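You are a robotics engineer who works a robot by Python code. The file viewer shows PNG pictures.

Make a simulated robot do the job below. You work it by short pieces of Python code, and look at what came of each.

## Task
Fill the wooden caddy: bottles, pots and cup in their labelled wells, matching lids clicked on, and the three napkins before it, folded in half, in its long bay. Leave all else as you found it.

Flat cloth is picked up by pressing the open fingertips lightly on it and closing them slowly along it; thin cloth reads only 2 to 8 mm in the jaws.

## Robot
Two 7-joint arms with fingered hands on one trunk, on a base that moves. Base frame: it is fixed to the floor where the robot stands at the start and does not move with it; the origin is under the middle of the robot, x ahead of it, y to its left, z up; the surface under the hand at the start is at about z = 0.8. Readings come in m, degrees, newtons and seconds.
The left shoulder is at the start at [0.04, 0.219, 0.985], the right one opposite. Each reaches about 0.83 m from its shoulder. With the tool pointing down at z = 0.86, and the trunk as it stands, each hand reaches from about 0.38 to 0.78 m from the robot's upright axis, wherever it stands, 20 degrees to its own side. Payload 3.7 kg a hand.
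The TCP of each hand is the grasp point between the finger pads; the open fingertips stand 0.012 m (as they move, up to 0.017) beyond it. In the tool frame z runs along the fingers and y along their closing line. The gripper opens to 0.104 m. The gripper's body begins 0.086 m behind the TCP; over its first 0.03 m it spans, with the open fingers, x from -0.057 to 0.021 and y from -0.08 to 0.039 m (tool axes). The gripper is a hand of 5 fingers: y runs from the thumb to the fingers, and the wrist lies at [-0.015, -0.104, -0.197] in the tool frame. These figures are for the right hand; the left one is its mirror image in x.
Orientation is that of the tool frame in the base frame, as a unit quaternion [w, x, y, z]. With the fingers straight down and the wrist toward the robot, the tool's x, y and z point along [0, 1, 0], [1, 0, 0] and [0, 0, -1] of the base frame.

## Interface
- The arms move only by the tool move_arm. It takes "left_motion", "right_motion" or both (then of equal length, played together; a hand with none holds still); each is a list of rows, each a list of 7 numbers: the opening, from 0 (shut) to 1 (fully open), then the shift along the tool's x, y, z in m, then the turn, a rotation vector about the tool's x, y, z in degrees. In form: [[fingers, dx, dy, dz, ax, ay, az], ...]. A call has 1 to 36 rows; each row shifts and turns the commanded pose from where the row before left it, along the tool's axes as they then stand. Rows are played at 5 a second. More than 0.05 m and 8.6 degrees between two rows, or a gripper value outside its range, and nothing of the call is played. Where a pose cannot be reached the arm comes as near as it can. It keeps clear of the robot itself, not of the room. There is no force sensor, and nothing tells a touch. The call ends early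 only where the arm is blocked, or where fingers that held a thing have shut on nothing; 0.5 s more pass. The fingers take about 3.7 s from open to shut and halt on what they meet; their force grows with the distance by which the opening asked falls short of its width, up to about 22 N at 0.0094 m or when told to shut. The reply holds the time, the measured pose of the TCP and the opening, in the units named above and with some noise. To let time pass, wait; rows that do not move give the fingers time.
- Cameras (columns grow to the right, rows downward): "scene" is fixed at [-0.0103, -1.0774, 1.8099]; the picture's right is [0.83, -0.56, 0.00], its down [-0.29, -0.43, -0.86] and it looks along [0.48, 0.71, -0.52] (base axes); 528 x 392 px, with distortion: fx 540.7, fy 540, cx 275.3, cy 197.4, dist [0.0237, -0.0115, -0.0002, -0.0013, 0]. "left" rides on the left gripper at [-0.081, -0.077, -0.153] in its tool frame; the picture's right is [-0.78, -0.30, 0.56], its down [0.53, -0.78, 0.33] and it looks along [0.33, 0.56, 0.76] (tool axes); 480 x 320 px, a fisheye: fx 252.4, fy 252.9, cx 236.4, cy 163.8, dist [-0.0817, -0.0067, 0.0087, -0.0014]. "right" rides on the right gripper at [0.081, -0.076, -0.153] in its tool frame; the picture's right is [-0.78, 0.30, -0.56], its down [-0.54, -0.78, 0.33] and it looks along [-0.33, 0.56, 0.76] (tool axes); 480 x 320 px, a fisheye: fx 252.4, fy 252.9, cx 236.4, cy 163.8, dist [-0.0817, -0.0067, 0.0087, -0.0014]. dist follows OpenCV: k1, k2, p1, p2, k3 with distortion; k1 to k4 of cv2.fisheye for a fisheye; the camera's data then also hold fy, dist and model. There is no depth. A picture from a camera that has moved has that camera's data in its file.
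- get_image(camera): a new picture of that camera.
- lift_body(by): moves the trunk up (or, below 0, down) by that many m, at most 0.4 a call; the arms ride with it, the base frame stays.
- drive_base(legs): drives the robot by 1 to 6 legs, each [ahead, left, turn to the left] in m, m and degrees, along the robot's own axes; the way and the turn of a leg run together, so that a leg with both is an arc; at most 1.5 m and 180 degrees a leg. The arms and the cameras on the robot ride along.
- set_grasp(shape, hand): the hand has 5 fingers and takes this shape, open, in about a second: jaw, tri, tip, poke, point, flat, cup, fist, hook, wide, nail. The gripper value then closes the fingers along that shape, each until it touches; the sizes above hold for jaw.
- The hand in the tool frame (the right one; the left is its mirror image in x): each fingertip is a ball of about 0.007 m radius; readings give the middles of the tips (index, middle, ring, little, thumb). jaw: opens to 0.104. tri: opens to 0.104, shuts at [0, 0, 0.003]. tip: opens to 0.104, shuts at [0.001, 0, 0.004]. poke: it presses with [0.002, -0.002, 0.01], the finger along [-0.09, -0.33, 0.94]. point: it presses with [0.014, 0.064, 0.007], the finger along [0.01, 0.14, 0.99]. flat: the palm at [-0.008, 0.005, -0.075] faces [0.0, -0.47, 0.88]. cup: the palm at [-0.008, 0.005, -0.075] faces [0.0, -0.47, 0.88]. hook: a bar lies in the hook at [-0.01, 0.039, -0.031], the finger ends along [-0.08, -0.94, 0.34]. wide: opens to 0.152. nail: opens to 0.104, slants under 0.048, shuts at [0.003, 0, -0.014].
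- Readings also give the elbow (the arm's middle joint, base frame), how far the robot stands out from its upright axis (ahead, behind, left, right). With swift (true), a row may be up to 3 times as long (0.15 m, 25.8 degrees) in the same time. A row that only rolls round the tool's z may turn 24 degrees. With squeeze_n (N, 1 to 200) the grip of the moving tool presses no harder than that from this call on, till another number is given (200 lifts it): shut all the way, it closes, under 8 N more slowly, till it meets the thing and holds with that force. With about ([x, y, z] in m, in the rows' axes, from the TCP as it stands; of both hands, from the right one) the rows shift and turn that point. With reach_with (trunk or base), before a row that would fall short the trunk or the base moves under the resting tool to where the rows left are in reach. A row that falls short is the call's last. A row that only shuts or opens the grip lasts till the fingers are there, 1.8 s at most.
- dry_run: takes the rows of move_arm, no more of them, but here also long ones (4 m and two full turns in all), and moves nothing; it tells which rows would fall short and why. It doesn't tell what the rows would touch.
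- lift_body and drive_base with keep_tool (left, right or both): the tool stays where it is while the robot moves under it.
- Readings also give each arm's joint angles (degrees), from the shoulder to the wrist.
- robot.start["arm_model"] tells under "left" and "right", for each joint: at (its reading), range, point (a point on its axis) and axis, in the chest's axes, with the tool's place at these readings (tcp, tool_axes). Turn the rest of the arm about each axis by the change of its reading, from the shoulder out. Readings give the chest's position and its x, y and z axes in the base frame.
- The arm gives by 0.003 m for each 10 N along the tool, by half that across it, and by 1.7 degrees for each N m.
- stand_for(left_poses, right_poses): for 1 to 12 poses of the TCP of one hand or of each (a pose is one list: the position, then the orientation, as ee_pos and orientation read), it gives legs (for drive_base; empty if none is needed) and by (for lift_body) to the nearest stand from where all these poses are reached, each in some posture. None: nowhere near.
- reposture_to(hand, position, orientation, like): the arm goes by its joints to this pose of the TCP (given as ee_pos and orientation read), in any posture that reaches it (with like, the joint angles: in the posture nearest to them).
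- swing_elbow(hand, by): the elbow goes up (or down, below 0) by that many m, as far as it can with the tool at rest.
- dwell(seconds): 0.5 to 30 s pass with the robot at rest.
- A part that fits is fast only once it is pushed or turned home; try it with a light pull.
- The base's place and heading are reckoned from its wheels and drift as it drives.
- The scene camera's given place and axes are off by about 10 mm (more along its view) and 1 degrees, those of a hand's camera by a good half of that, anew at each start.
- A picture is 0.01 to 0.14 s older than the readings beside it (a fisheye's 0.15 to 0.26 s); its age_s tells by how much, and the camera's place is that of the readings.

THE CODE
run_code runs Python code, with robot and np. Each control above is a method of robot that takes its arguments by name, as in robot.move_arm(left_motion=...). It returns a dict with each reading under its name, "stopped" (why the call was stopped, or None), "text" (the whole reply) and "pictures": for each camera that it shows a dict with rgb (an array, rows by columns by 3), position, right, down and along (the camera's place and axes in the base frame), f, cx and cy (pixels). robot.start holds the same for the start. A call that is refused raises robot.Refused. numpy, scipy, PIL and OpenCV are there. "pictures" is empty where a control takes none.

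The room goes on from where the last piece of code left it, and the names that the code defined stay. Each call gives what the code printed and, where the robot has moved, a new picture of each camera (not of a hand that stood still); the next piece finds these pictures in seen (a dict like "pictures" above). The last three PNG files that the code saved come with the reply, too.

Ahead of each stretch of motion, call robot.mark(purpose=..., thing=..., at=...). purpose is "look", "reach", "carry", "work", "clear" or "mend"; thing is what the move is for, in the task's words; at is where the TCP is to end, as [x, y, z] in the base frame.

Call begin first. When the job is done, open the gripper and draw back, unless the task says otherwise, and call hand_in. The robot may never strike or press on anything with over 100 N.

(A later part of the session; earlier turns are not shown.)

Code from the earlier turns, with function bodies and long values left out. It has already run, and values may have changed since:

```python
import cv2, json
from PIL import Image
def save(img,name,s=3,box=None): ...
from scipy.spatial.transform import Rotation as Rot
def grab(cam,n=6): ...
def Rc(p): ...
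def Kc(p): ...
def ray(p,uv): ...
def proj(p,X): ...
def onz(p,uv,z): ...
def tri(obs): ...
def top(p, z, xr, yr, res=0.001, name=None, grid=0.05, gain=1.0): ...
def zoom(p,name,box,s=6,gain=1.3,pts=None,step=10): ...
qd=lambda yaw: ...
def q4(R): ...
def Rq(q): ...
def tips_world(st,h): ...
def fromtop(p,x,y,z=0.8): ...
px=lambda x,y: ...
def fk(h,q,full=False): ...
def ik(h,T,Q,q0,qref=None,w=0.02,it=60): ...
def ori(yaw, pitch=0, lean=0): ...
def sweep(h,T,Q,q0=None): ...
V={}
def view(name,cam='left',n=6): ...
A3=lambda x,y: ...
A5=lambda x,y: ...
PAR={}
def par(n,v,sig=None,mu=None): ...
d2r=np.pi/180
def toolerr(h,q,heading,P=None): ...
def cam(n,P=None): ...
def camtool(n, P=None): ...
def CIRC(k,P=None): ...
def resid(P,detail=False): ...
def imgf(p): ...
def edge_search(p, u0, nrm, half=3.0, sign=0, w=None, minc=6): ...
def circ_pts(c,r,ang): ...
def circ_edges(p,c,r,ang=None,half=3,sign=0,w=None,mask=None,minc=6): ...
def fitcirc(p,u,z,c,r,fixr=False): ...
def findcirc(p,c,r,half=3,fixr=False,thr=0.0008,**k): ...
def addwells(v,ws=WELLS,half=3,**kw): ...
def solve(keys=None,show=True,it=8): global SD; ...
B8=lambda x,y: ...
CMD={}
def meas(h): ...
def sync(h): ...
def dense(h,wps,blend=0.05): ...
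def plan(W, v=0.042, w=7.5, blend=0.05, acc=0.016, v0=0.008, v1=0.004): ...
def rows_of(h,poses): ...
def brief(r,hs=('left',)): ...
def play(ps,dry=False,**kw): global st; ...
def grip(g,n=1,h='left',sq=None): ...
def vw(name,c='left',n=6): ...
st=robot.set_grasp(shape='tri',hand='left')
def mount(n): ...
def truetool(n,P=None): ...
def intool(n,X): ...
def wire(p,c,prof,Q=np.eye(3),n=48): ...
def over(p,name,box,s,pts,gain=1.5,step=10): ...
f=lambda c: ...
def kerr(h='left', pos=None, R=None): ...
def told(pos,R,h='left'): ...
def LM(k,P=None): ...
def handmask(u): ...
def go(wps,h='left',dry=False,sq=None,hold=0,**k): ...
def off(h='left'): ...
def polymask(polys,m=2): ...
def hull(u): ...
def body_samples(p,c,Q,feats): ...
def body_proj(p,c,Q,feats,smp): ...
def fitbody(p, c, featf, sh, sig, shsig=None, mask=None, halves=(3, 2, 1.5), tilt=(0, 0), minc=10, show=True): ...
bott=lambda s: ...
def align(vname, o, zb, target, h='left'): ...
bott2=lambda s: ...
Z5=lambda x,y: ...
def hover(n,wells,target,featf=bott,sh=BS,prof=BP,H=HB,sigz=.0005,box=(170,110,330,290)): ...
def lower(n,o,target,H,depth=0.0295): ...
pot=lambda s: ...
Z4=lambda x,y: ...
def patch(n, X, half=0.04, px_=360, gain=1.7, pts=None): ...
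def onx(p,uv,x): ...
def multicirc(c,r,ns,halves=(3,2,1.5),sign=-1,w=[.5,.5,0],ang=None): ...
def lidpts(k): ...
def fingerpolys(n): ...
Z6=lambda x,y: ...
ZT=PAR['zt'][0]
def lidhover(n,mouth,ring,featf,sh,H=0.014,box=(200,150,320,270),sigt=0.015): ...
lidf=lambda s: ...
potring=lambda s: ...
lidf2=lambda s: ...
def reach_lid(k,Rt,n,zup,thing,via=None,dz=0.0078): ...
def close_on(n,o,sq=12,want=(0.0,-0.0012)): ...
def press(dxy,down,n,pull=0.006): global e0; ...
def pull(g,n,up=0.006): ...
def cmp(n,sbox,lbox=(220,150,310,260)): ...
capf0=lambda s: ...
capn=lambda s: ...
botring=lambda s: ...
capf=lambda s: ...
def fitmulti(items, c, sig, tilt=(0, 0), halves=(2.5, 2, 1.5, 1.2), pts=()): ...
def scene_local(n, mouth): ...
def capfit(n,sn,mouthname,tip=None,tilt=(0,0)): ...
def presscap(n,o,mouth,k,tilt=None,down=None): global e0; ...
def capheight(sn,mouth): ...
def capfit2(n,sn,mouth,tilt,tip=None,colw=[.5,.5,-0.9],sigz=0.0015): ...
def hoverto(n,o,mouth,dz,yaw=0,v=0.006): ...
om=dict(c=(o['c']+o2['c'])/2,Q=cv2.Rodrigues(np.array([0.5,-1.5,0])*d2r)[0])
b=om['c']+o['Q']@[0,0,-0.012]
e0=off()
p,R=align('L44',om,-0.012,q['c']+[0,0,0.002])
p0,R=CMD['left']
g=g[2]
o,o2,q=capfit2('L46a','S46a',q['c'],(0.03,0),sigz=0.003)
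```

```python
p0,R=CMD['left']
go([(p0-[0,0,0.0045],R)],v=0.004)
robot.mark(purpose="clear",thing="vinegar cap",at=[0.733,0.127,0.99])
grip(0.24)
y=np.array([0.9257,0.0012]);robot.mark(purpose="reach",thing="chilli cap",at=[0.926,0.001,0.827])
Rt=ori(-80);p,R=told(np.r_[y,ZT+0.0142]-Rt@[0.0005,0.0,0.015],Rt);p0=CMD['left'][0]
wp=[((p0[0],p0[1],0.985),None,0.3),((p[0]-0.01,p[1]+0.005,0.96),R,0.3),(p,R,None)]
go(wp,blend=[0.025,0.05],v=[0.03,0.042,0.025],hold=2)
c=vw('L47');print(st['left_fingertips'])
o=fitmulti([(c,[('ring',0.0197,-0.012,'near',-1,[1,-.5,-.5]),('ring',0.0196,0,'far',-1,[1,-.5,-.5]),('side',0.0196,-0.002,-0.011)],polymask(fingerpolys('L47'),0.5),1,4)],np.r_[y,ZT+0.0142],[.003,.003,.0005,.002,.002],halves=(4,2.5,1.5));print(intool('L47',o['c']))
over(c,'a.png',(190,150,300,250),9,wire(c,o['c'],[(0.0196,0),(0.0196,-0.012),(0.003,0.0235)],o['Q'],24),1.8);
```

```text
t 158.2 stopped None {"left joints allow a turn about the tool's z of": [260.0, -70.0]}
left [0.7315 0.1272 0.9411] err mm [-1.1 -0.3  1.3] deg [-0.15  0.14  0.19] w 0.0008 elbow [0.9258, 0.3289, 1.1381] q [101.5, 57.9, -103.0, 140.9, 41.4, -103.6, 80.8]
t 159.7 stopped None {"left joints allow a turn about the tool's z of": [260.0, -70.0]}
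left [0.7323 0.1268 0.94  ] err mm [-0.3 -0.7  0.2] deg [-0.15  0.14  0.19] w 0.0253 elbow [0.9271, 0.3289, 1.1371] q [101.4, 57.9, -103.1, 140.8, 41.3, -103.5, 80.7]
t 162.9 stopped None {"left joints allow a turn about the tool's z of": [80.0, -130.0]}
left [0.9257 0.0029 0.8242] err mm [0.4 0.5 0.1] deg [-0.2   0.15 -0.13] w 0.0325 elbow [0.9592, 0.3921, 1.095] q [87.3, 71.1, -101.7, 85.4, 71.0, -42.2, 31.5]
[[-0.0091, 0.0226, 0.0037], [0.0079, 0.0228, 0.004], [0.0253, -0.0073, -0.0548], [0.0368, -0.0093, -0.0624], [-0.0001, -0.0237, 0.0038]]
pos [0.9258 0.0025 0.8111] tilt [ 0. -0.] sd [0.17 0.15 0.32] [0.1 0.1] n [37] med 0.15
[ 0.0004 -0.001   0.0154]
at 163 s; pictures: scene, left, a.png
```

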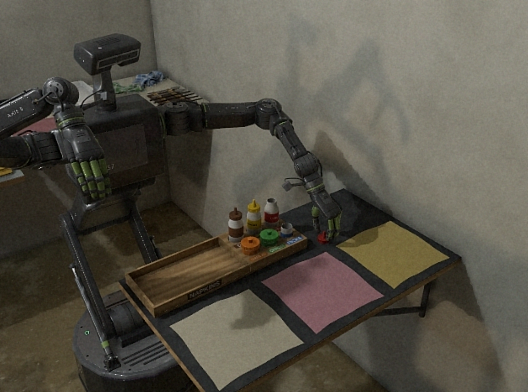

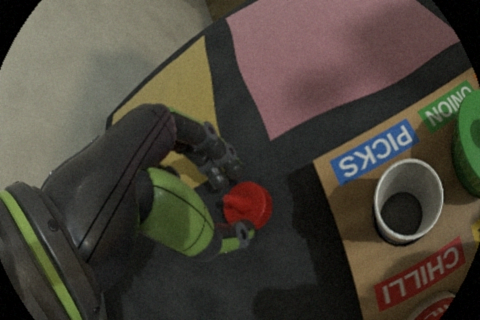

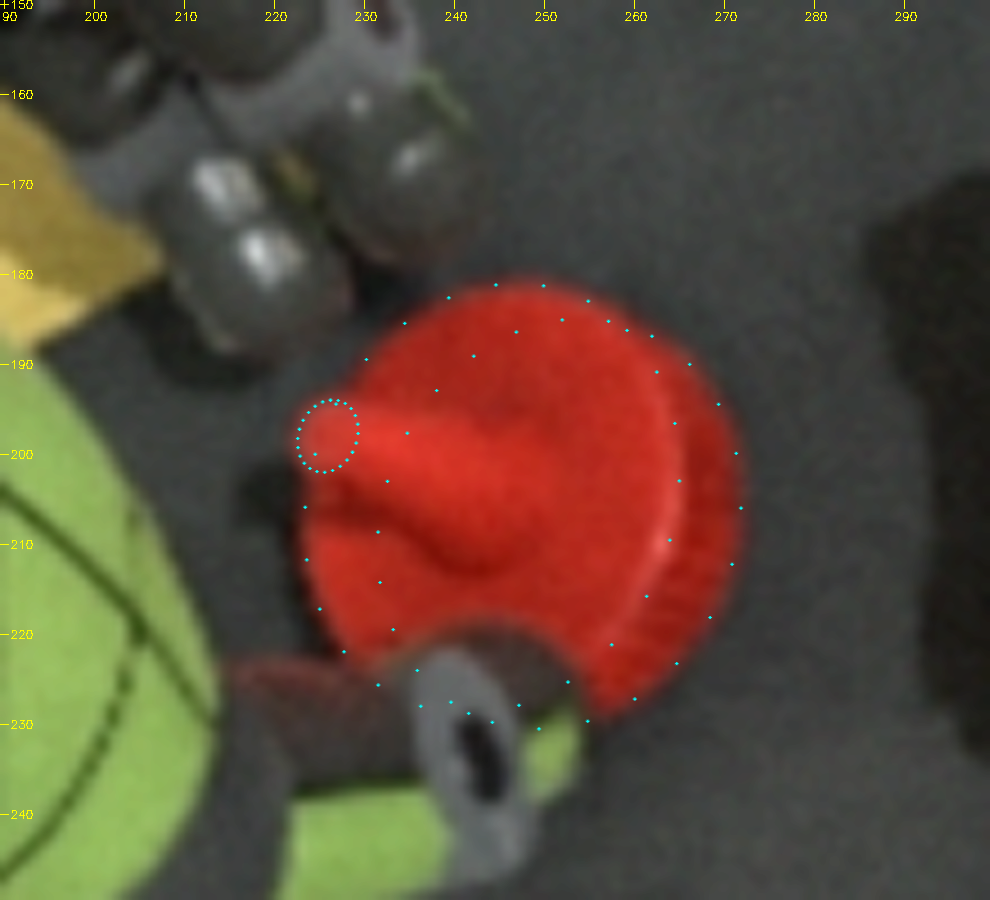

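```python
grip(0,sq=8);print(st['left_fingertips'])
held=np.array([0.0005,0.0,0.015])
assert st['left_width']<0.008
w=np.r_[PAR['mchi'][:2],0.9213];Rt=ori(-84);p,R=told(w+[0,0,0.007+0.012]-Rt@held,Rt);p0=CMD['left'][0]
robot.mark(purpose="carry",thing="chilli cap",at=[float(w[0]),float(w[1]),0.937])
wp=[((p0[0],p0[1],0.975),None),((p[0],p[1],0.98),R),(p,R)]
go(wp,blend=[0.06,0.015],hold=2)
vw('L48');vw('S48','scene',20);print(st['left_fingertips'])
zoom(V['L48'],'b.png',(205,170,285,245),12,1.8,step=5)
o,o2,q=capfit2('L48','S48',w,(0.04,0.0),colw=[.3,-.6,-.6],sigz=0.001)
```

```text
t 164.8 stopped None {"left joints allow a turn about the tool's z of": [80.0, -130.0]}
left [0.9257 0.003  0.8245] err mm [0.4 0.6 0.4] deg [-0.2   0.15 -0.13] w 0.0043 elbow [0.9592, 0.3921, 1.095] q [87.3, 71.1, -101.7, 85.4, 71.0, -42.3, 31.5]
[[-0.0094, 0.0059, 0.0034], [0.0085, 0.0051, 0.003], [0.025, -0.0073, -0.0597], [0.0373, -0.0085, -0.0659], [0.0, -0.0125, 0.0028]]
t 167.4 stopped None {"left joints allow a turn about the tool's z of": [210.0, -130.0]}
left [0.8079 0.1314 0.9535] err mm [-0.1  0.6 -0.2] deg [ 0.01 -0.13  0.12] w 0.0022 elbow [0.977, 0.4749, 1.113] q [101.0, 86.5, -91.2, 127.9, 69.6, -71.6, 47.5]
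[[-0.0097, 0.0053, 0.0037], [0.0083, 0.005, 0.0043], [0.0248, -0.0044, -0.0659], [0.0368, -0.0062, -0.0713], [-0.0001, -0.0121, 0.0029]]
pos [0.8048 0.1341 0.94  ] tilt [6.9 7.4] sd [0.25 0.22 0.67] [0.7 0.6] n [40] med 0.19
pos [0.8073 0.131  0.9211] tilt [-0.3 -0.2] sd [0.29 0.28 0.48] [0.3 0.3] n [41] med 0.12
pos [0.8083 0.131  0.9219] tilt [-0.3 -0.2] sd [0.93 1.4  1.12] [0. 0.] n [46] med 0.15
pos [0.8047 0.1342 0.9403] tilt [6.5 7.6] sd [0.12 0.11 0.38] [0.7 0.6] n [41, 14] med 0.17
hand bottom-mouth mm [-4.   4.5  7.1] in tool [-0.0023 -0.0033  0.0151]
both bottom-mouth mm [-4.1  4.6  7.4] in tool [-0.0024 -0.0035  0.0147]
at 167 s; pictures: scene, left, b.png, a.png
```

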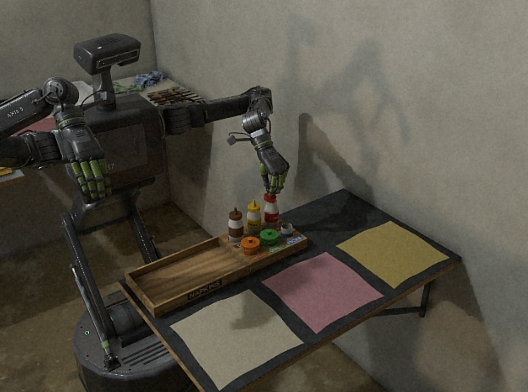

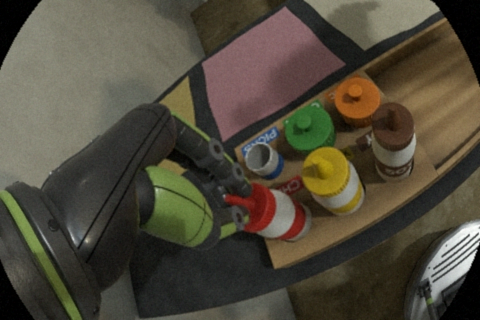

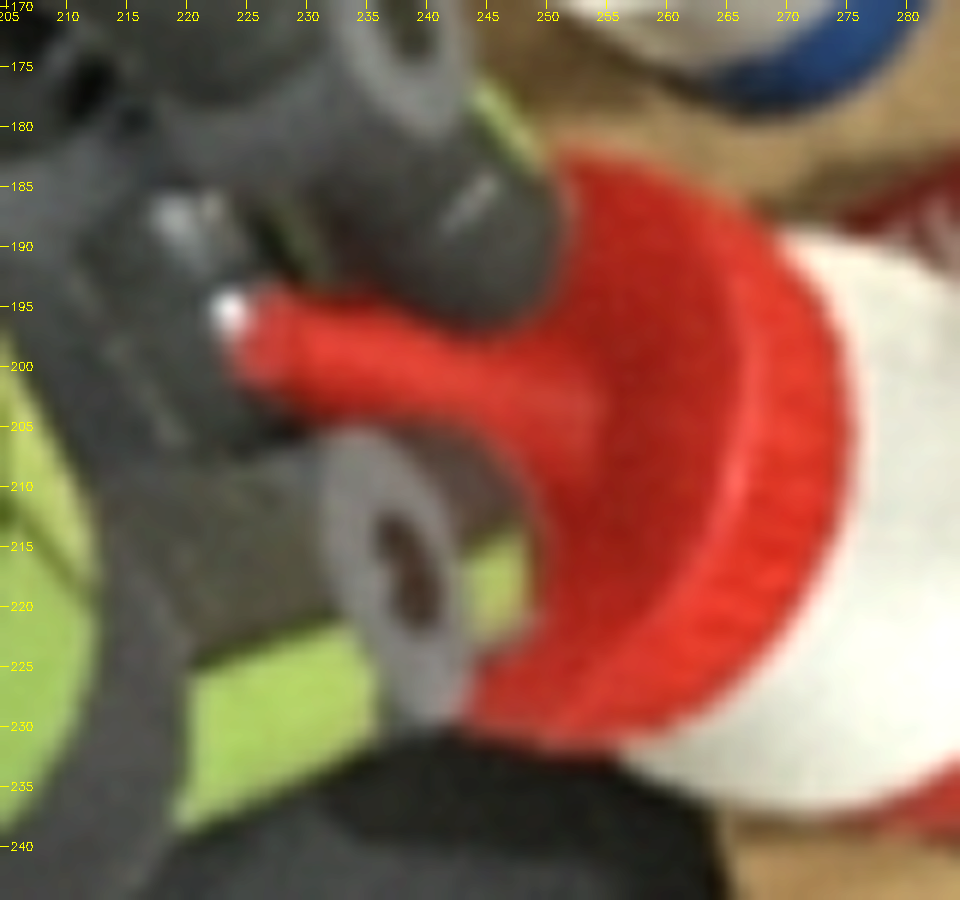

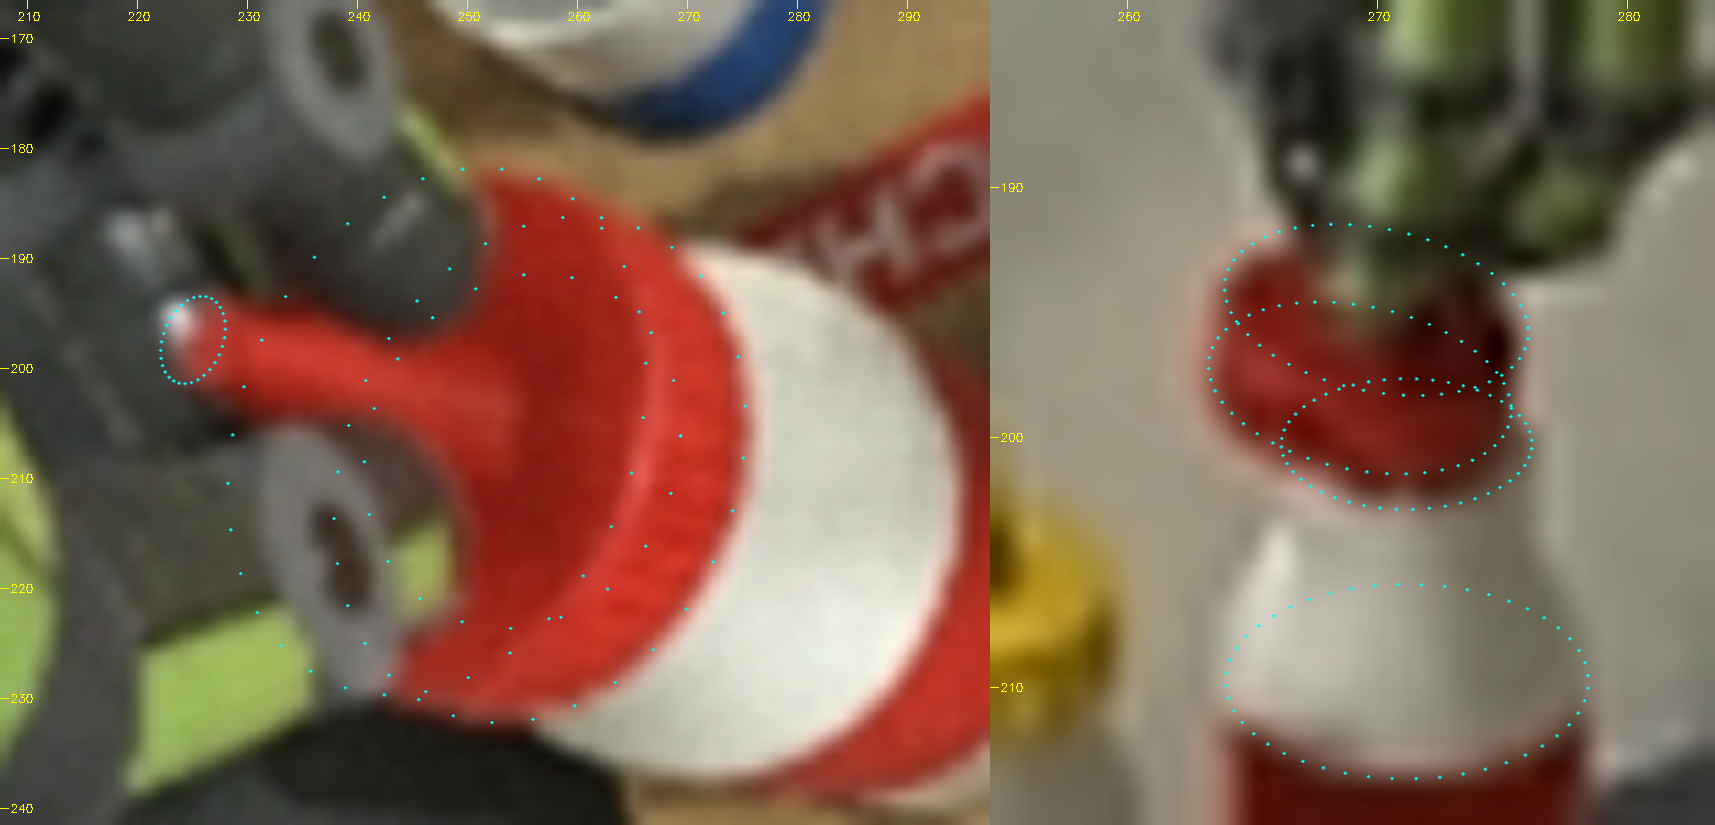

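```python
def capfit2(n,sn,mouth,tilt,tip=None,colw=[.5,.5,-0.9],sigz=0.0015,rtop=0.0188):
    c=cam(n);T,Q=truetool(n);mk=polymask(fingerpolys(n),0.5);pts=[] if tip is None else [(c,np.array([0,0,0.0235]),np.array(tip),0.3)]
    F=[('ring',0.0197,-0.012,'near',-1,colw),('ring',rtop,0,'near'),('side',0.0196,-0.002,-0.011)]
    o=fitmulti([(c,F,mk,1,3)],T+Q@held,[.002,.002,sigz,.2,.2],tilt,pts=pts,halves=(3,2.5,2,1.5,1.2))
    mk2=polymask(fingerpolys(n)+[hull(wire(c,o['c'],[(0.0196,0),(0.0196,-0.012)],o['Q']))],0.8);cs=cam(sn)
    BF=[('ring',0.0142,0,'near',1)]+botring(0)+[('side',0.0234,-0.037,-0.066)]
    SF=[('ring',0.0234,-0.0359,'near',-1,[0,0,1.]),('ring',0.0234,-0.0685,'near',1,[0,0,1.]),('side',0.0234,-0.037,-0.066)]
    q=fitmulti([(c,BF,mk2,1,3)],mouth,[.003,.003,.0005,.03,.03],halves=(3,2,1.5,1.2))
    qs=fitmulti([(cs,SF,None,1,1.3)],q['c'],[.002,.002,.002,1e-4,1e-4],q['tilt']);cs['position']=cs['position']-(qs['c']-q['c'])
    o2=fitmulti([(c,F,mk,1,2),(cs,[('side',0.0196,-0.002,-0.011)],None,1.5,1.3)],o['c'],[.003,.003,.003,.2,.2],o['tilt'],pts=pts)
    for nm,o_ in (('hand',o),('both',o2)): print(nm,'bottom-mouth mm',np.round((o_['c']+o_['Q']@[0,0,-0.012]-q['c'])*1e3,1),'in tool',intool(n,o_['c']))
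    CAPW=[(0.0196,0),(0.0196,-0.012),(0.003,0.0235)];u=np.int32(proj(cs,o2['c'])[0]);v=np.int32(proj(c,o2['c'])[0])
    im1=over(c,None,(v[0]-38,v[1]-38,v[0]+52,v[1]+37),11,np.vstack([wire(c,o2['c'],CAPW,o2['Q'],32),wire(c,q['c'],[(0.0142,0)],q['Q'],20)]),1.6)
    im2=over(cs,None,(u[0]-14,u[1]-11,u[0]+15,u[1]+22),25,np.vstack([wire(cs,o2['c'],CAPW[:2],o2['Q']),wire(cs,q['c'],[(0.016,0),(0.0234,-0.0359)],q['Q'])]))
    Image.fromarray(np.hstack([im1,im2])).save('a.png');return o,o2,q
RW=[.3,-.6,-.6];held=intool('L48',o2['c'])
o,o2,q=capfit2('L48','S48',w,(0.1,0.08),tip=(226.3,197.7),colw=RW,sigz=0.001)
held=intool('L48',o2['c'])
hoverto('L48',o2,q['c'],0.003)
vw('L49');vw('S49','scene',20);print(st['left_fingertips'])
o,o2,q=capfit2('L49','S49',q['c'],(0,0),tip=(226.3,197.7),colw=RW,sigz=0.001)
```

```text
pos [0.8047 0.1342 0.9402] tilt [5.2 5.4] sd [0.24 0.2  0.64] [0.5 0.5] n [40] med 0.16
pos [0.8073 0.131  0.9211] tilt [-0.3 -0.2] sd [0.29 0.28 0.48] [0.3 0.3] n [41] med 0.12
pos [0.8083 0.131  0.9219] tilt [-0.3 -0.2] sd [0.93 1.4  1.12] [0. 0.] n [46] med 0.15
pos [0.8045 0.1343 0.9408] tilt [5.  5.2] sd [0.13 0.12 0.4 ] [0.5 0.5] n [40, 14] med 0.17
hand bottom-mouth mm [-3.7  4.2  7.3] in tool [-0.0025 -0.0034  0.0148]
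both bottom-mouth mm [-3.9  4.4  7.9] in tool [-0.0027 -0.0036  0.0142]
corr [ 0.0015 -0.002  -0.0043]
3 rows: every row is in reach
left fingertips at the last pose, as now bent (base frame): [[0.801, 0.122, 0.945], [0.818, 0.124, 0.947], [0.827, 0.141, 1.017], [0.838, 0.145, 1.023], [0.808, 0.14, 0.945]]
t 168.7 stopped None {"left joints allow a turn about the tool's z of": [220.0, -110.0]}
left [0.8093 0.129  0.9495] err mm [-0.2  0.3  0.1] deg [-0.23  0.01 -0.12] w 0.0025 elbow [0.9772, 0.4809, 1.11] q [99.2, 87.5, -92.2, 132.7, 59.0, -70.4, 51.6]
[[-0.0097, 0.0053, 0.0037], [0.0086, 0.0045, 0.0039], [0.0248, -0.0044, -0.0659], [0.0368, -0.0062, -0.0713], [0.0008, -0.0125, 0.0028]]
pos [0.8086 0.1302 0.9359] tilt [-0.2 -1. ] sd [0.33 0.28 0.65] [0.5 0.6] n [39] med 0.18
pos [0.809  0.1303 0.9208] tilt [-0.3  0.2] sd [0.3  0.3  0.47] [0.3 0.3] n [40] med 0.14
pos [0.8087 0.131  0.9218] tilt [-0.3  0.2] sd [0.93 1.4  1.11] [0. 0.] n [46] med 0.16
pos [0.8094 0.1296 0.9343] tilt [ 0.4 -0.2] sd [0.16 0.14 0.36] [0.5 0.5] n [39, 14] med 0.14
hand bottom-mouth mm [-0.1 -0.1  3.1] in tool [-0.0015 -0.0031  0.0146]
both bottom-mouth mm [ 0.5 -0.6  1.6] in tool [-0.0009 -0.0025  0.0163]
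at 169 s; pictures: scene, left, a.png
```

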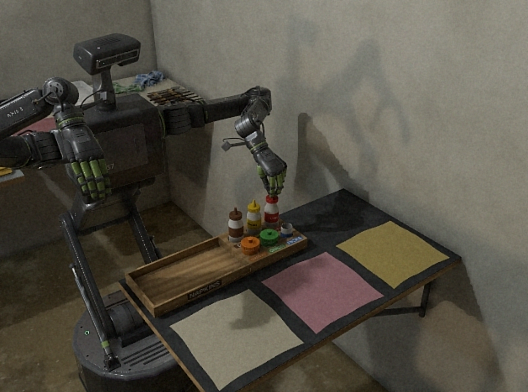

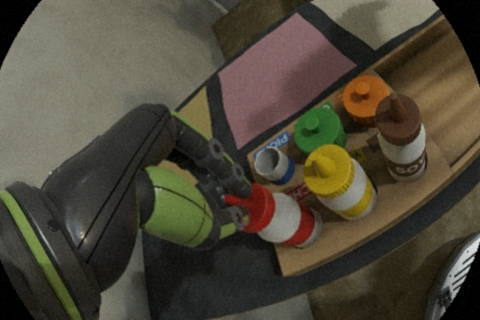

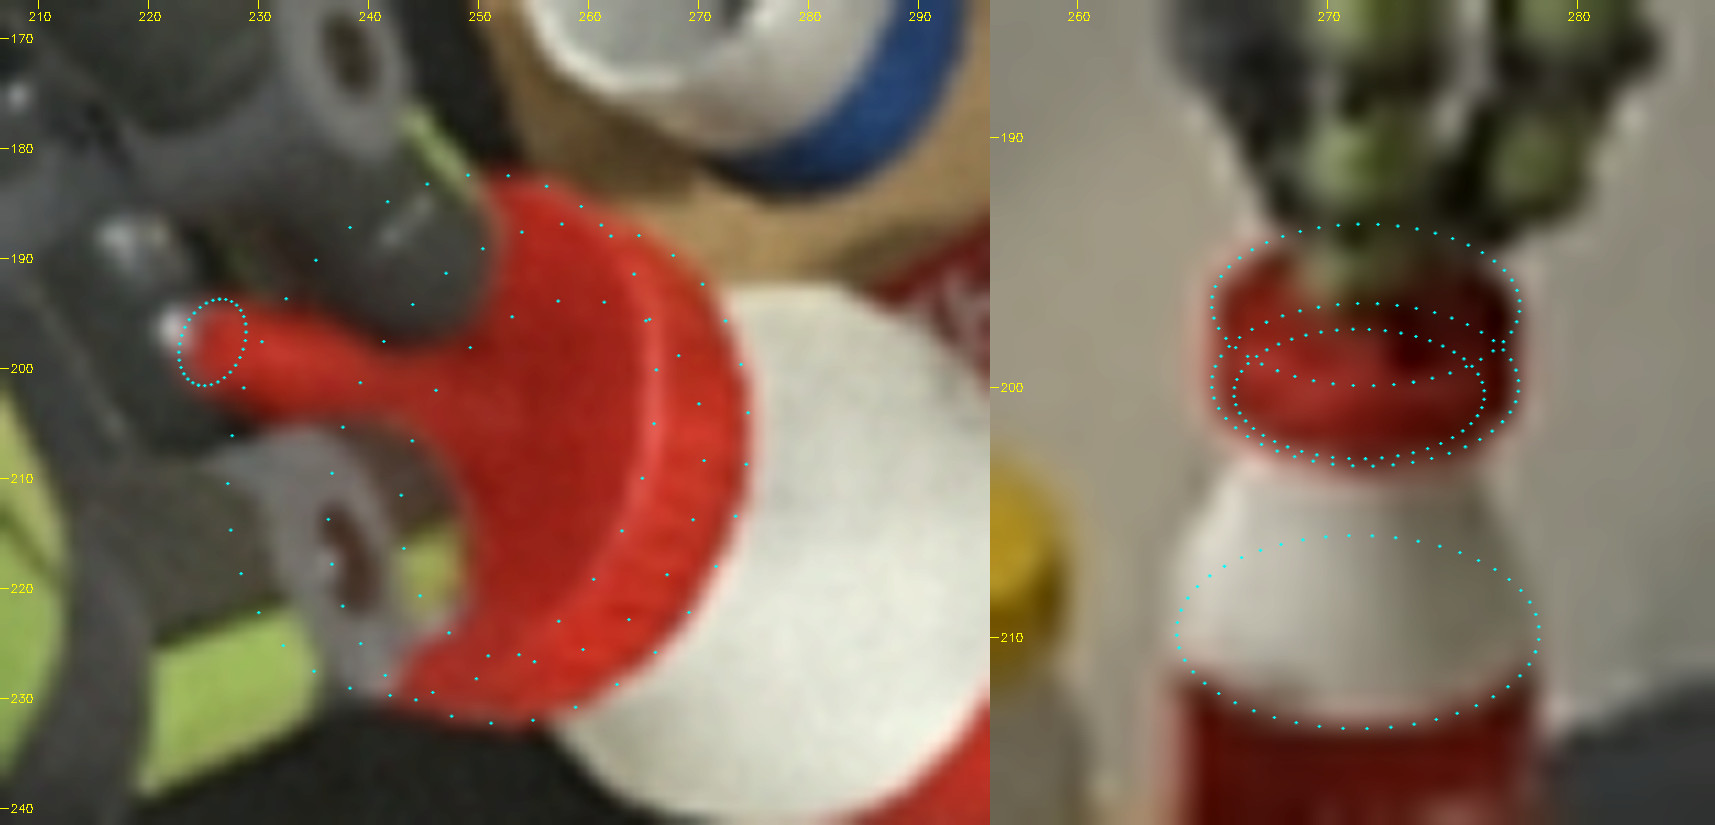

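```python
robot.mark(purpose="work",thing="chilli cap",at=[0.809,0.129,0.936])
e0=off();p0,R=CMD['left'];go([(p0-[0,0,0.008],R)],v=0.003)
g=(e0-off());print('give mm',g*1000)
vw('L50');vw('S50','scene',12);held=intool('L49',o2['c'])
o,o2,q=capfit2('L50','S50',q['c'],(0,0),colw=RW,sigz=0.002)
if g[2]<0.002 and np.abs(o2['tilt']).max()<0.09:
    p0,R=CMD['left'];go([(p0-[0,0,0.012],R)],v=0.0035,hold=2)
    g=(e0-off());print('give mm',g*1000,st['left_fingertips']);g=g[2];vw('L51a');vw('S51a','scene',12)
    o,o2,q=capfit2('L51a','S51a',q['c'],(0,0),colw=RW,sigz=0.003)
    if 0.005<g<0.011:
        pull(g,51);cmp(51,(254,188,290,230))
        for n in ('S50','S51a','S51b'): print(n,capheight(n,q['c']))
```

```text
t 169.8 stopped None {"left joints allow a turn about the tool's z of": [220.0, -110.0]}
left [0.8096 0.1286 0.9413] err mm [ 0.1 -0.1 -0.1] deg [-0.11  0.02 -0.12] w 0.0027 elbow [0.9769, 0.481, 1.109] q [98.1, 87.7, -92.9, 132.8, 57.6, -69.2, 52.3]
give mm [ 0.3 -0.4 -0.2]
pos [0.8087 0.1301 0.9278] tilt [2.3 1. ] sd [0.38 0.31 0.76] [0.6 0.6] n [40] med 0.12
pos [0.8093 0.1299 0.9204] tilt [-0.1 -0. ] sd [0.31 0.29 0.47] [0.3 0.3] n [40] med 0.16
pos [0.809  0.1309 0.9215] tilt [-0.1 -0. ] sd [0.92 1.4  1.12] [0. 0.] n [47] med 0.14
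pos [0.8098 0.1293 0.9258] tilt [2.9 1.4] sd [0.16 0.14 0.36] [0.6 0.6] n [40, 14] med 0.19
hand bottom-mouth mm [-0.8  0.8 -4.5] in tool [-0.0017 -0.0034  0.0144]
both bottom-mouth mm [ 0.2  0.1 -6.5] in tool [-0.0009 -0.0027  0.0166]
t 171.1 stopped None {"left joints allow a turn about the tool's z of": [220.0, -110.0]}
left [0.8085 0.1282 0.9382] err mm [-1.  -0.5  8.8] deg [-0.91 -0.14 -0.15] w 0.002 elbow [0.977, 0.4809, 1.1079] q [97.1, 87.7, -93.2, 133.0, 55.9, -68.2, 53.1]
give mm [-0.8 -0.8  8.7] [[-0.0097, 0.0053, 0.0037], [0.0095, 0.0039, 0.0042], [0.0248, -0.0044, -0.0659], [0.0368, -0.0062, -0.0713], [0.0011, -0.0105, 0.0031]]
pos [0.806  0.1296 0.9273] tilt [ 1.  -0.7] sd [0.4  0.35 0.79] [0.6 0.6] n [41] med 0.15
pos [0.8079 0.1283 0.92  ] tilt [ 0.5 -0.2] sd [0.3  0.28 0.46] [0.3 0.3] n [41] med 0.09
pos [0.8076 0.1294 0.9214] tilt [ 0.5 -0.2] sd [0.92 1.4  1.12] [0. 0.] n [47] med 0.17
pos [0.808  0.1279 0.9236] tilt [0.5 1. ] sd [0.15 0.14 0.34] [0.6 0.6] n [44, 14] med 0.14
hand bottom-mouth mm [-1.8  1.6 -4.8] in tool [-0.0031 -0.0034  0.0117]
both bottom-mouth mm [-0.2 -0.2 -8.4] in tool [-0.0017 -0.002   0.0157]
t 172.2 stopped None {"left joints allow a turn about the tool's z of": [220.0, -110.0]}
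left [0.8092 0.1286 0.9442] err mm [-0.3 -0.1  0.1] deg [-0.22  0.02 -0.13] w 0.0015 elbow [0.9771, 0.4797, 1.1087] q [97.8, 87.5, -91.9, 132.8, 58.1, -69.7, 52.1]
give mm [-0.1 -0.4  0. ] [[-0.0097, 0.0053, 0.0037], [0.0095, 0.0039, 0.0042], [0.0248, -0.0044, -0.0659], [0.0368, -0.0062, -0.0713], [0.0007, -0.0109, 0.0037]]
S50 (np.float64(205.5000000000017), np.float64(213.50000000000352))
S51a (np.float64(206.45000000000192), np.float64(213.75000000000358))
S51b (np.float64(205.30000000000166), np.float64(212.60000000000332))
at 172 s; pictures: scene, left, a.png, b.png
```

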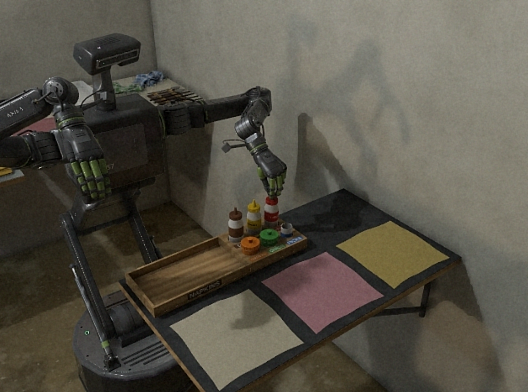

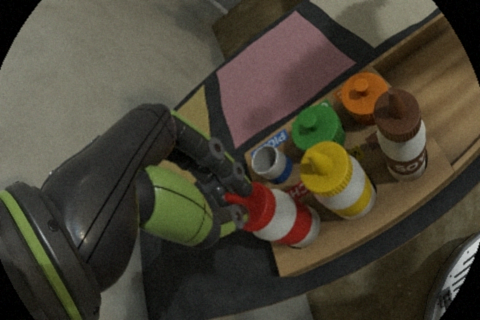

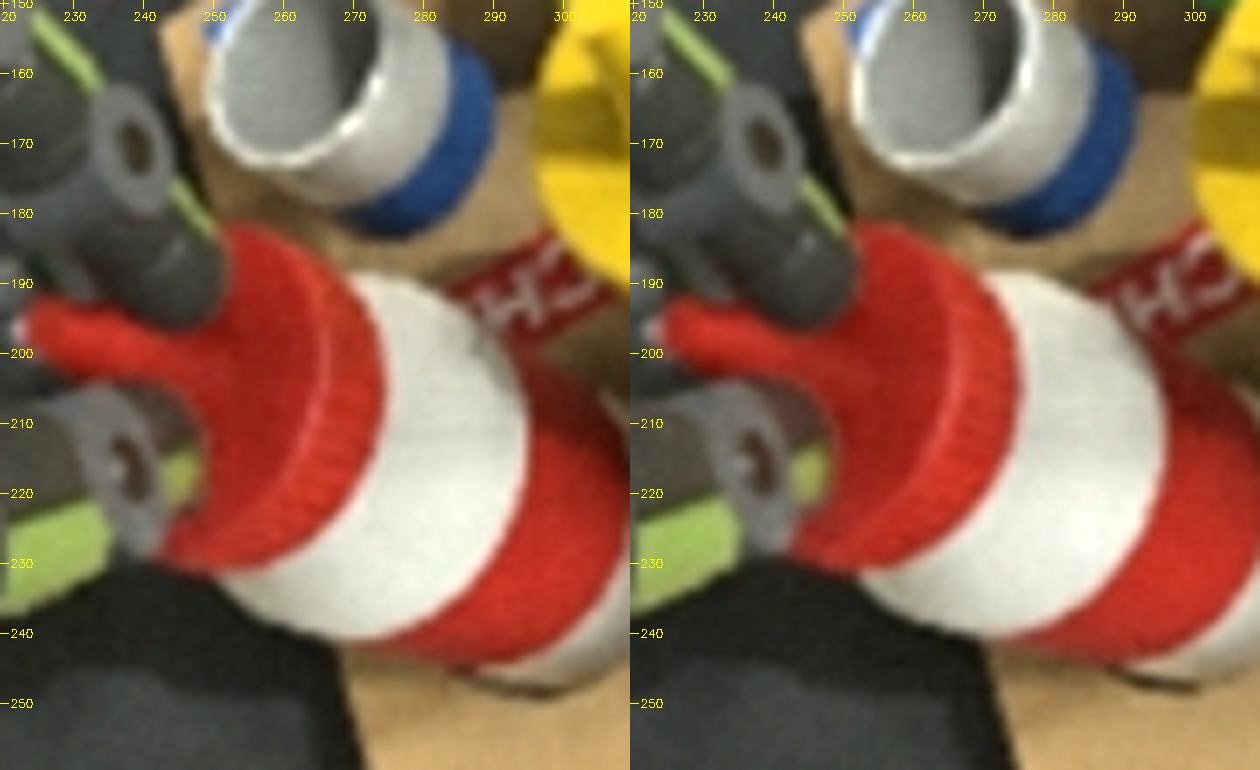

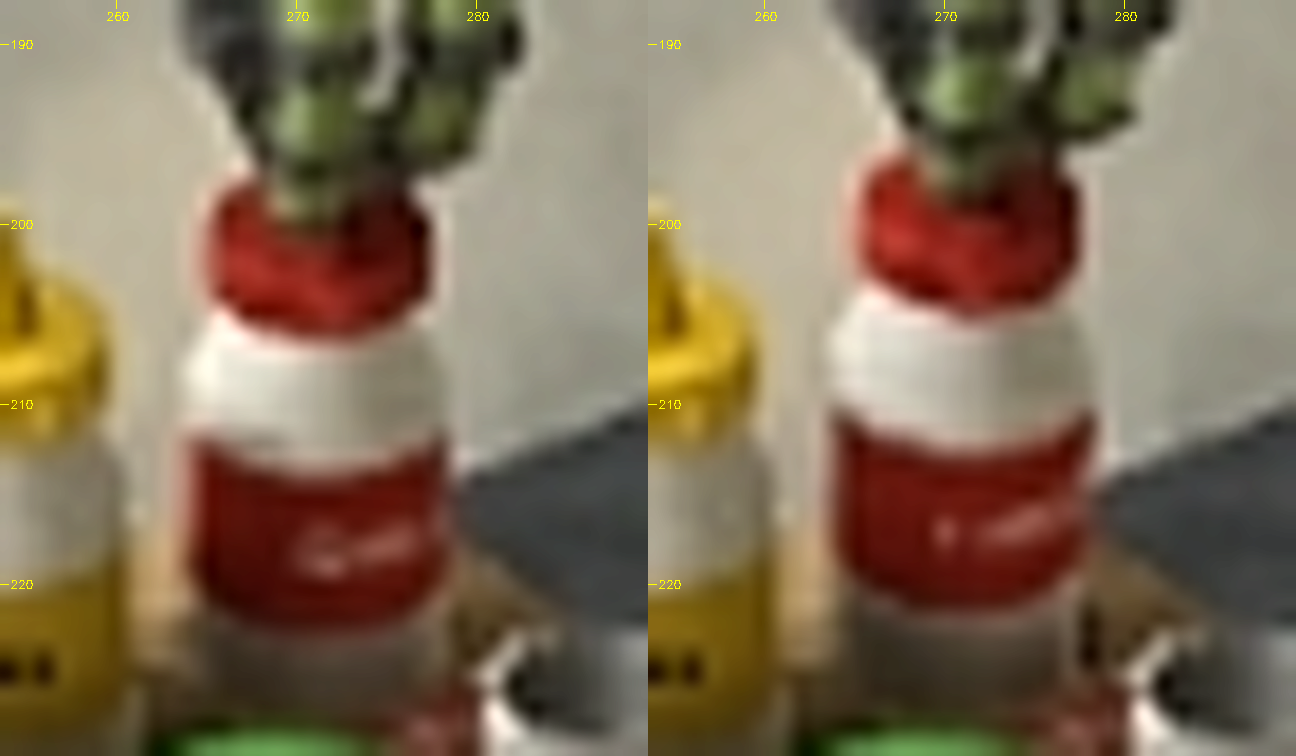

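```python
p0,R=CMD['left']
print(p0, meas('left')[0])
robot.mark(purpose="carry", thing="chilli bottle with red cap", at=[float(x) for x in p0-[0,0,0.0045]])
go([(p0-np.array([0,0,0.0045]),R)],v=0.004)
print(meas('left')[0], st['text'] if 'text' in st else '')
```

```text
[0.8095 0.1287 0.9441] [0.8092 0.1286 0.9442]
t 173.0 stopped None {"left joints allow a turn about the tool's z of": [220.0, -110.0]}
left [0.8094 0.1289 0.94  ] err mm [-0.1  0.2  0.4] deg [-0.23  0.01 -0.12] w 0.0015 elbow [0.977, 0.481, 1.109] q [97.2, 87.7, -92.3, 132.9, 57.2, -69.1, 52.5]
[0.8094 0.1289 0.94  ] time: 173.0
left_ee_pos: [0.8094, 0.1289, 0.94]
left_orientation: [0.048, 0.996, 0.05, 0.047]
left_width: 0.0015
left_shape: tri
left_fingertips: [[-0.0097, 0.0053, 0.0037], [0.0095, 0.0039, 0.0042], [0.0248, -0.0044, -0.0659], [0.0368, -0.0062, -0.0713], [0.0007, -0.0109, 0.0037]]
left_joint angles: [97.2, 87.7, -92.3, 132.9, 57.2, -69.1, 52.5]
left_elbow: [0.977, 0.481, 1.109]
right_ee_pos: [0.2736, 0.0848, 1.171]
right_orientation: [-0.002, 1.0, 0.025, -0.004]
right_width: 0.1037
right_shape: jaw
right_fingertips: [[0.0051, 0.0584, 0.0034], [-0.0109, 0.0589, 0.0038], [-0.0278, 0.0591, -0.0002], [-0.0429, 0.057, -0.0193], [-0.0003, -0.0587, 0.0021]]
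right_joint angles: [125.7, 48.1, -81.6, 107.7, 91.5, -97.6, 59.4]
right_elbow: [0.0079, 0.2851, 1.24]
left joints allow a turn about the tool's z of: [220.0, -110.0]
trunk travel left (down, up): [-0.343, 0.129]
robot x, y, heading: [0.4432, 0.5313, -87.2]
stands out: [0.51, 0.38, 0.6, 0.51]
chest position: [0.4397, 0.5275, 1.105]
chest axes: [[0.0478, -0.9989, -0.0007], [0.9989, 0.0478, -0.0006], [0.0007, -0.0006, 1.0]]
at 173 s; pictures: scene, left
```

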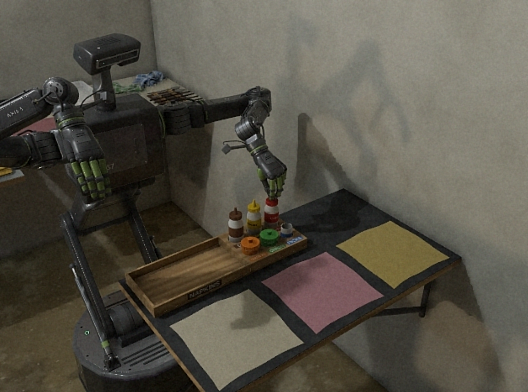

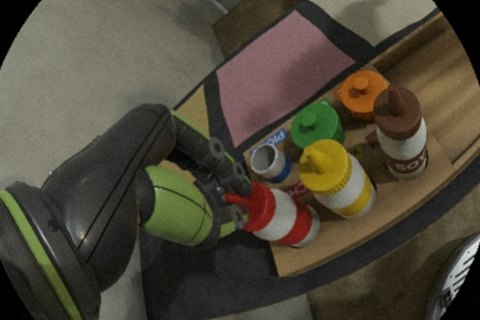

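```python
p0,R=CMD['left']
robot.mark(purpose="clear", thing="red cap", at=[float(p0[0]),float(p0[1]),1.0])
grip(0.24)
p0,R=CMD['left']
go([(p0+np.array([0,0,0.03]),R,0.3),(p0+np.array([0,0,0.06]),R,0.45)],v=0.03)
```

```text
t 174.5 stopped None {"left joints allow a turn about the tool's z of": [220.0, -110.0]}
left [0.8095 0.1288 0.9395] err mm [-0.   0.1 -0.1] deg [-0.22  0.02 -0.13] w 0.0257 elbow [0.977, 0.481, 1.109] q [97.2, 87.7, -92.4, 132.9, 57.2, -69.0, 52.5]
t 175.9 stopped None {"left joints allow a turn about the tool's z of": [210.0, -130.0]}
left [0.8098 0.129  1.0003] err mm [0.3 0.3 0.7] deg [-0.23  0.02 -0.01] w 0.046 elbow [0.9761, 0.4721, 1.117] q [102.9, 85.7, -84.6, 130.7, 67.7, -77.7, 47.6]
at 176 s; pictures: scene, left
```

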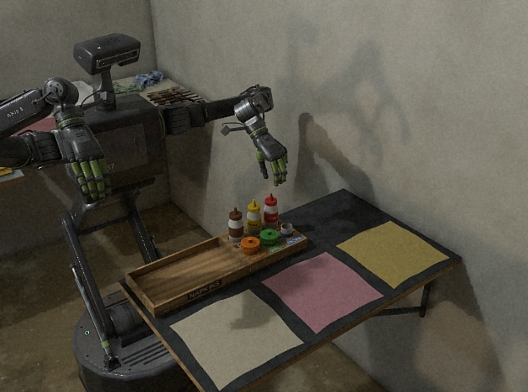

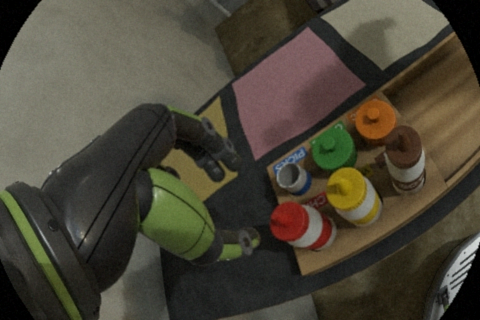

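```python
vw('S52','scene',10); vw('L52','left',8); vw('R52','right',8)
print({k:np.round(PAR[k],4).tolist() for k in PAR if k[0] in 'bpyc' and len(k)==3}, PAR['zt'], PAR['zc'])
def chest(b,z):
    A=Rot.from_euler('z',b[2],degrees=True).as_matrix();return np.array([b[0],b[1],z])+A@np.array([0.0036,-0.0037,0]),A
HD=-87.3;TOE=10
def keyposes():
    K=[]
    for nm,c in (('b',(0.479,-0.205)),('p',(0.772,-0.187))):
        K+=[(nm,'left',(c[0]+0.097,c[1]+0.005,0.81),ori(HD-TOE)),(nm,'right',(c[0]-0.097,c[1]-0.005,0.81),ori(HD+TOE))]
    K+=[('y','left',(0.98,-0.172,0.81),ori(HD+10))]
    for nm,y,z in (('td',0.03,0.96),('end',0.115,0.825),('up',0.115,0.93)):
        K+=[(nm,'left',(0.57,y+0.006,z),ori(HD-TOE)),(nm,'right',(0.378,y-0.006,z),ori(HD+TOE))]
    return K
def evalstand(b,z,show=False):
    c,A=chest(b,z);res=[]
    for nm,h,T,Q in keyposes():
        o=sweep(h,A.T@(np.array(T)-c),A.T@Q)
        m=max([x[2] for x in o]) if o else -99
        res.append(m)
        if show:
            good=[x for x in o if x[2]>5]
            print(nm,h,round(m,1),[(np.round(c+A@x[0],2).tolist()) for x in (good[:1]+good[-1:])], np.round(max(o,key=lambda x:x[2])[1]) if o else None)
    return res
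import time;t0=time.time()
for b in [(0.56,0.44,-87),(0.62,0.44,-87),(0.62,0.41,-87),(0.58,0.42,-78),(0.62,0.44,-95)]:
    for z in (1.105,1.17):
        print(b,z,np.round(evalstand(b,z)).astype(int).tolist())
print(time.time()-t0)
top(cam('S52'),0.7973,(0.28,1.25),(-0.4,0.25),res=0.001,name='t.png',gain=1.5)
```

```text
{'bSE': [0.6134, -0.3257], 'bNE': [0.6009, -0.0725], 'bNW': [0.3509, -0.087], 'pSW': [0.6573, -0.3182], 'pNW': [0.6451, -0.0656], 'pNE': [0.8945, -0.051], 'cSW': [0.3311, -0.0392], 'cSE': [0.8577, -0.0001], 'cNE': [0.8454, 0.1787], 'bSW': [0.363, -0.3402], 'yNW': [0.9388, -0.0436], 'pSE': [0.9076, -0.3032], 'cNW': [0.317, 0.1406], 'yNE': [1.1896, -0.0296], 'ySW': [0.9508, -0.2967], 'ySE': [1.2012, -0.2827]} [0.7973] [0.8352]
(0.56, 0.44, -87) 1.105 [31, 61, 64, 18, 63, 21, 8, 9, -99, 6, -99]
(0.56, 0.44, -87) 1.17 [28, 58, 65, 14, 62, 21, 7, 15, -99, 7, -99]
(0.62, 0.44, -87) 1.105 [21, 64, 61, 30, 59, 30, 10, 18, -99, 16, -99]
(0.62, 0.44, -87) 1.17 [17, 64, 61, 27, 66, 29, 9, 23, 2, 16, -99]
(0.62, 0.41, -87) 1.105 [25, 60, 58, 33, 58, 25, 4, 14, -99, 12, -99]
(0.62, 0.41, -87) 1.17 [23, 65, 63, 31, 64, 24, 3, 20, -99, 13, -99]
(0.58, 0.42, -78) 1.105 [16, 53, 56, 39, 61, 27, -99, 14, -99, 12, -99]
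(0.58, 0.42, -78) 1.17 [13, 58, 53, 36, 59, 26, -99, 20, -99, 12, -99]
(0.62, 0.44, -95) 1.105 [34, 54, 58, 16, 59, 24, 16, 13, -99, 11, -99]
(0.62, 0.44, -95) 1.17 [31, 51, 64, 12, 65, 23, 15, 19, 7, 11, -99]
8.6642906665802
at 176 s; pictures: t.png
```

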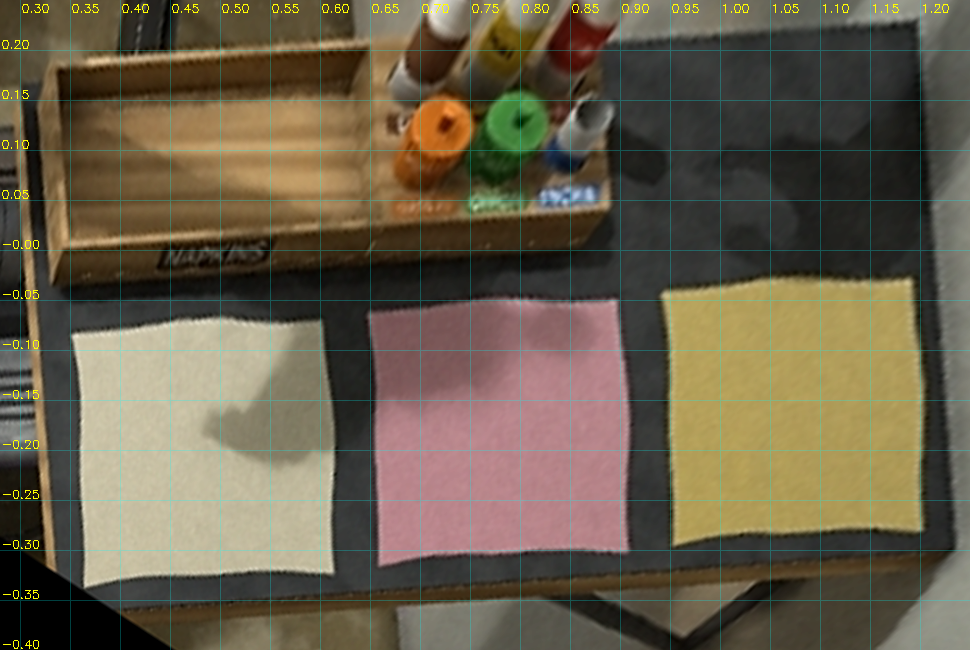

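```python
t0=time.time()
for b in [(0.62,0.48,-87),(0.66,0.48,-87),(0.66,0.51,-87),(0.62,0.47,-95),(0.66,0.47,-95),(0.70,0.47,-97),(0.66,0.44,-102),(0.70,0.44,-105),(0.66,0.50,-95)]:
    for z in (1.05,1.105,1.17,1.22):
        print(b,z,np.round(evalstand(b,z)).astype(int).tolist())
print(time.time()-t0)
```

```text
(0.62, 0.48, -87) 1.05 [13, 61, 58, 25, 58, 33, 21, 22, -99, 23, 2]
(0.62, 0.48, -87) 1.105 [10, 58, 56, 23, 61, 33, 18, 24, 3, 22, -99]
(0.62, 0.48, -87) 1.17 [-99, 51, 53, 19, 54, 32, 17, 28, 9, 22, -99]
(0.62, 0.48, -87) 1.22 [-99, 42, 46, 10, 46, 33, 18, 29, 15, 24, 3]
(0.66, 0.48, -87) 1.05 [-99, 59, 54, 32, 56, 26, 23, 22, 3, 24, 5]
(0.66, 0.48, -87) 1.105 [-99, 55, 53, 31, 59, 26, 20, 23, 5, 23, 3]
(0.66, 0.48, -87) 1.17 [-99, 48, 50, 27, 58, 26, 19, 23, 11, 22, 3]
(0.66, 0.48, -87) 1.22 [-99, 39, 46, 23, 50, 26, 21, 25, 17, 23, 6]
(0.66, 0.51, -87) 1.05 [-99, 44, 48, 26, 55, 26, 29, 25, 8, 26, 10]
(0.66, 0.51, -87) 1.105 [-99, 40, 46, 24, 52, 26, 27, 24, 11, 25, 8]
(0.66, 0.51, -87) 1.17 [-99, 30, 41, 18, 44, 26, 26, 26, 16, 24, 9]
(0.66, 0.51, -87) 1.22 [-99, -99, 29, -99, 33, 26, 27, 26, 22, 24, 11]
(0.62, 0.47, -95) 1.05 [31, 49, 60, 10, 57, 31, 25, 15, 4, 17, 6]
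(0.62, 0.47, -95) 1.105 [30, 47, 63, 8, 61, 29, 22, 17, 6, 15, 4]
(0.62, 0.47, -95) 1.17 [26, 40, 68, -99, 67, 28, 21, 22, 12, 15, 4]
(0.62, 0.47, -95) 1.22 [22, 28, 62, -99, 61, 29, 23, 27, 18, 18, 7]
(0.66, 0.47, -95) 1.05 [23, 49, 58, 19, 54, 34, 27, 22, 6, 24, 8]
(0.66, 0.47, -95) 1.105 [22, 46, 60, 17, 58, 33, 24, 24, 9, 22, 6]
(0.66, 0.47, -95) 1.17 [17, 37, 65, 13, 65, 32, 23, 25, 14, 22, 7]
(0.66, 0.47, -95) 1.22 [7, 23, 62, -99, 65, 33, 25, 27, 20, 25, 9]
(0.7, 0.47, -97) 1.05 [18, 41, 56, 22, 51, 29, 32, 23, 11, 25, 13]
(0.7, 0.47, -97) 1.105 [16, 37, 59, 21, 57, 29, 29, 22, 14, 24, 11]
(0.7, 0.47, -97) 1.17 [10, 24, 64, 17, 61, 28, 28, 22, 19, 23, 12]
(0.7, 0.47, -97) 1.22 [-99, -99, 61, 7, 66, 28, 29, 24, 25, 22, 14]
(0.66, 0.44, -102) 1.05 [39, 45, 48, 12, 48, 28, 27, 14, 6, 16, 8]
(0.66, 0.44, -102) 1.105 [38, 44, 50, 11, 50, 25, 24, 16, 8, 14, 6]
(0.66, 0.44, -102) 1.17 [36, 38, 55, 7, 55, 24, 23, 22, 14, 14, 6]
(0.66, 0.44, -102) 1.22 [32, 25, 61, -99, 61, 25, 24, 23, 20, 17, 9]
(0.7, 0.44, -105) 1.05 [37, 40, 45, 14, 43, 33, 32, 20, 12, 22, 13]
(0.7, 0.44, -105) 1.105 [35, 35, 47, 13, 45, 30, 29, 21, 14, 20, 11]
(0.7, 0.44, -105) 1.17 [33, 22, 52, 8, 51, 29, 28, 22, 19, 21, 12]
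(0.7, 0.44, -105) 1.22 [30, -99, 58, -99, 56, 30, 30, 23, 25, 21, 15]
(0.66, 0.5, -95) 1.05 [15, 31, 60, 9, 56, 34, 34, 26, 12, 28, 14]
(0.66, 0.5, -95) 1.105 [12, 24, 62, -99, 59, 34, 31, 28, 14, 26, 12]
(0.66, 0.5, -95) 1.17 [-99, -99, 60, -99, 61, 34, 30, 29, 20, 26, 13]
(0.66, 0.5, -95) 1.22 [-99, -99, 52, -99, 54, 33, 31, 29, 26, 27, 15]
29.808958530426025
at 176 s; pictures: none, as the robot has not moved
```

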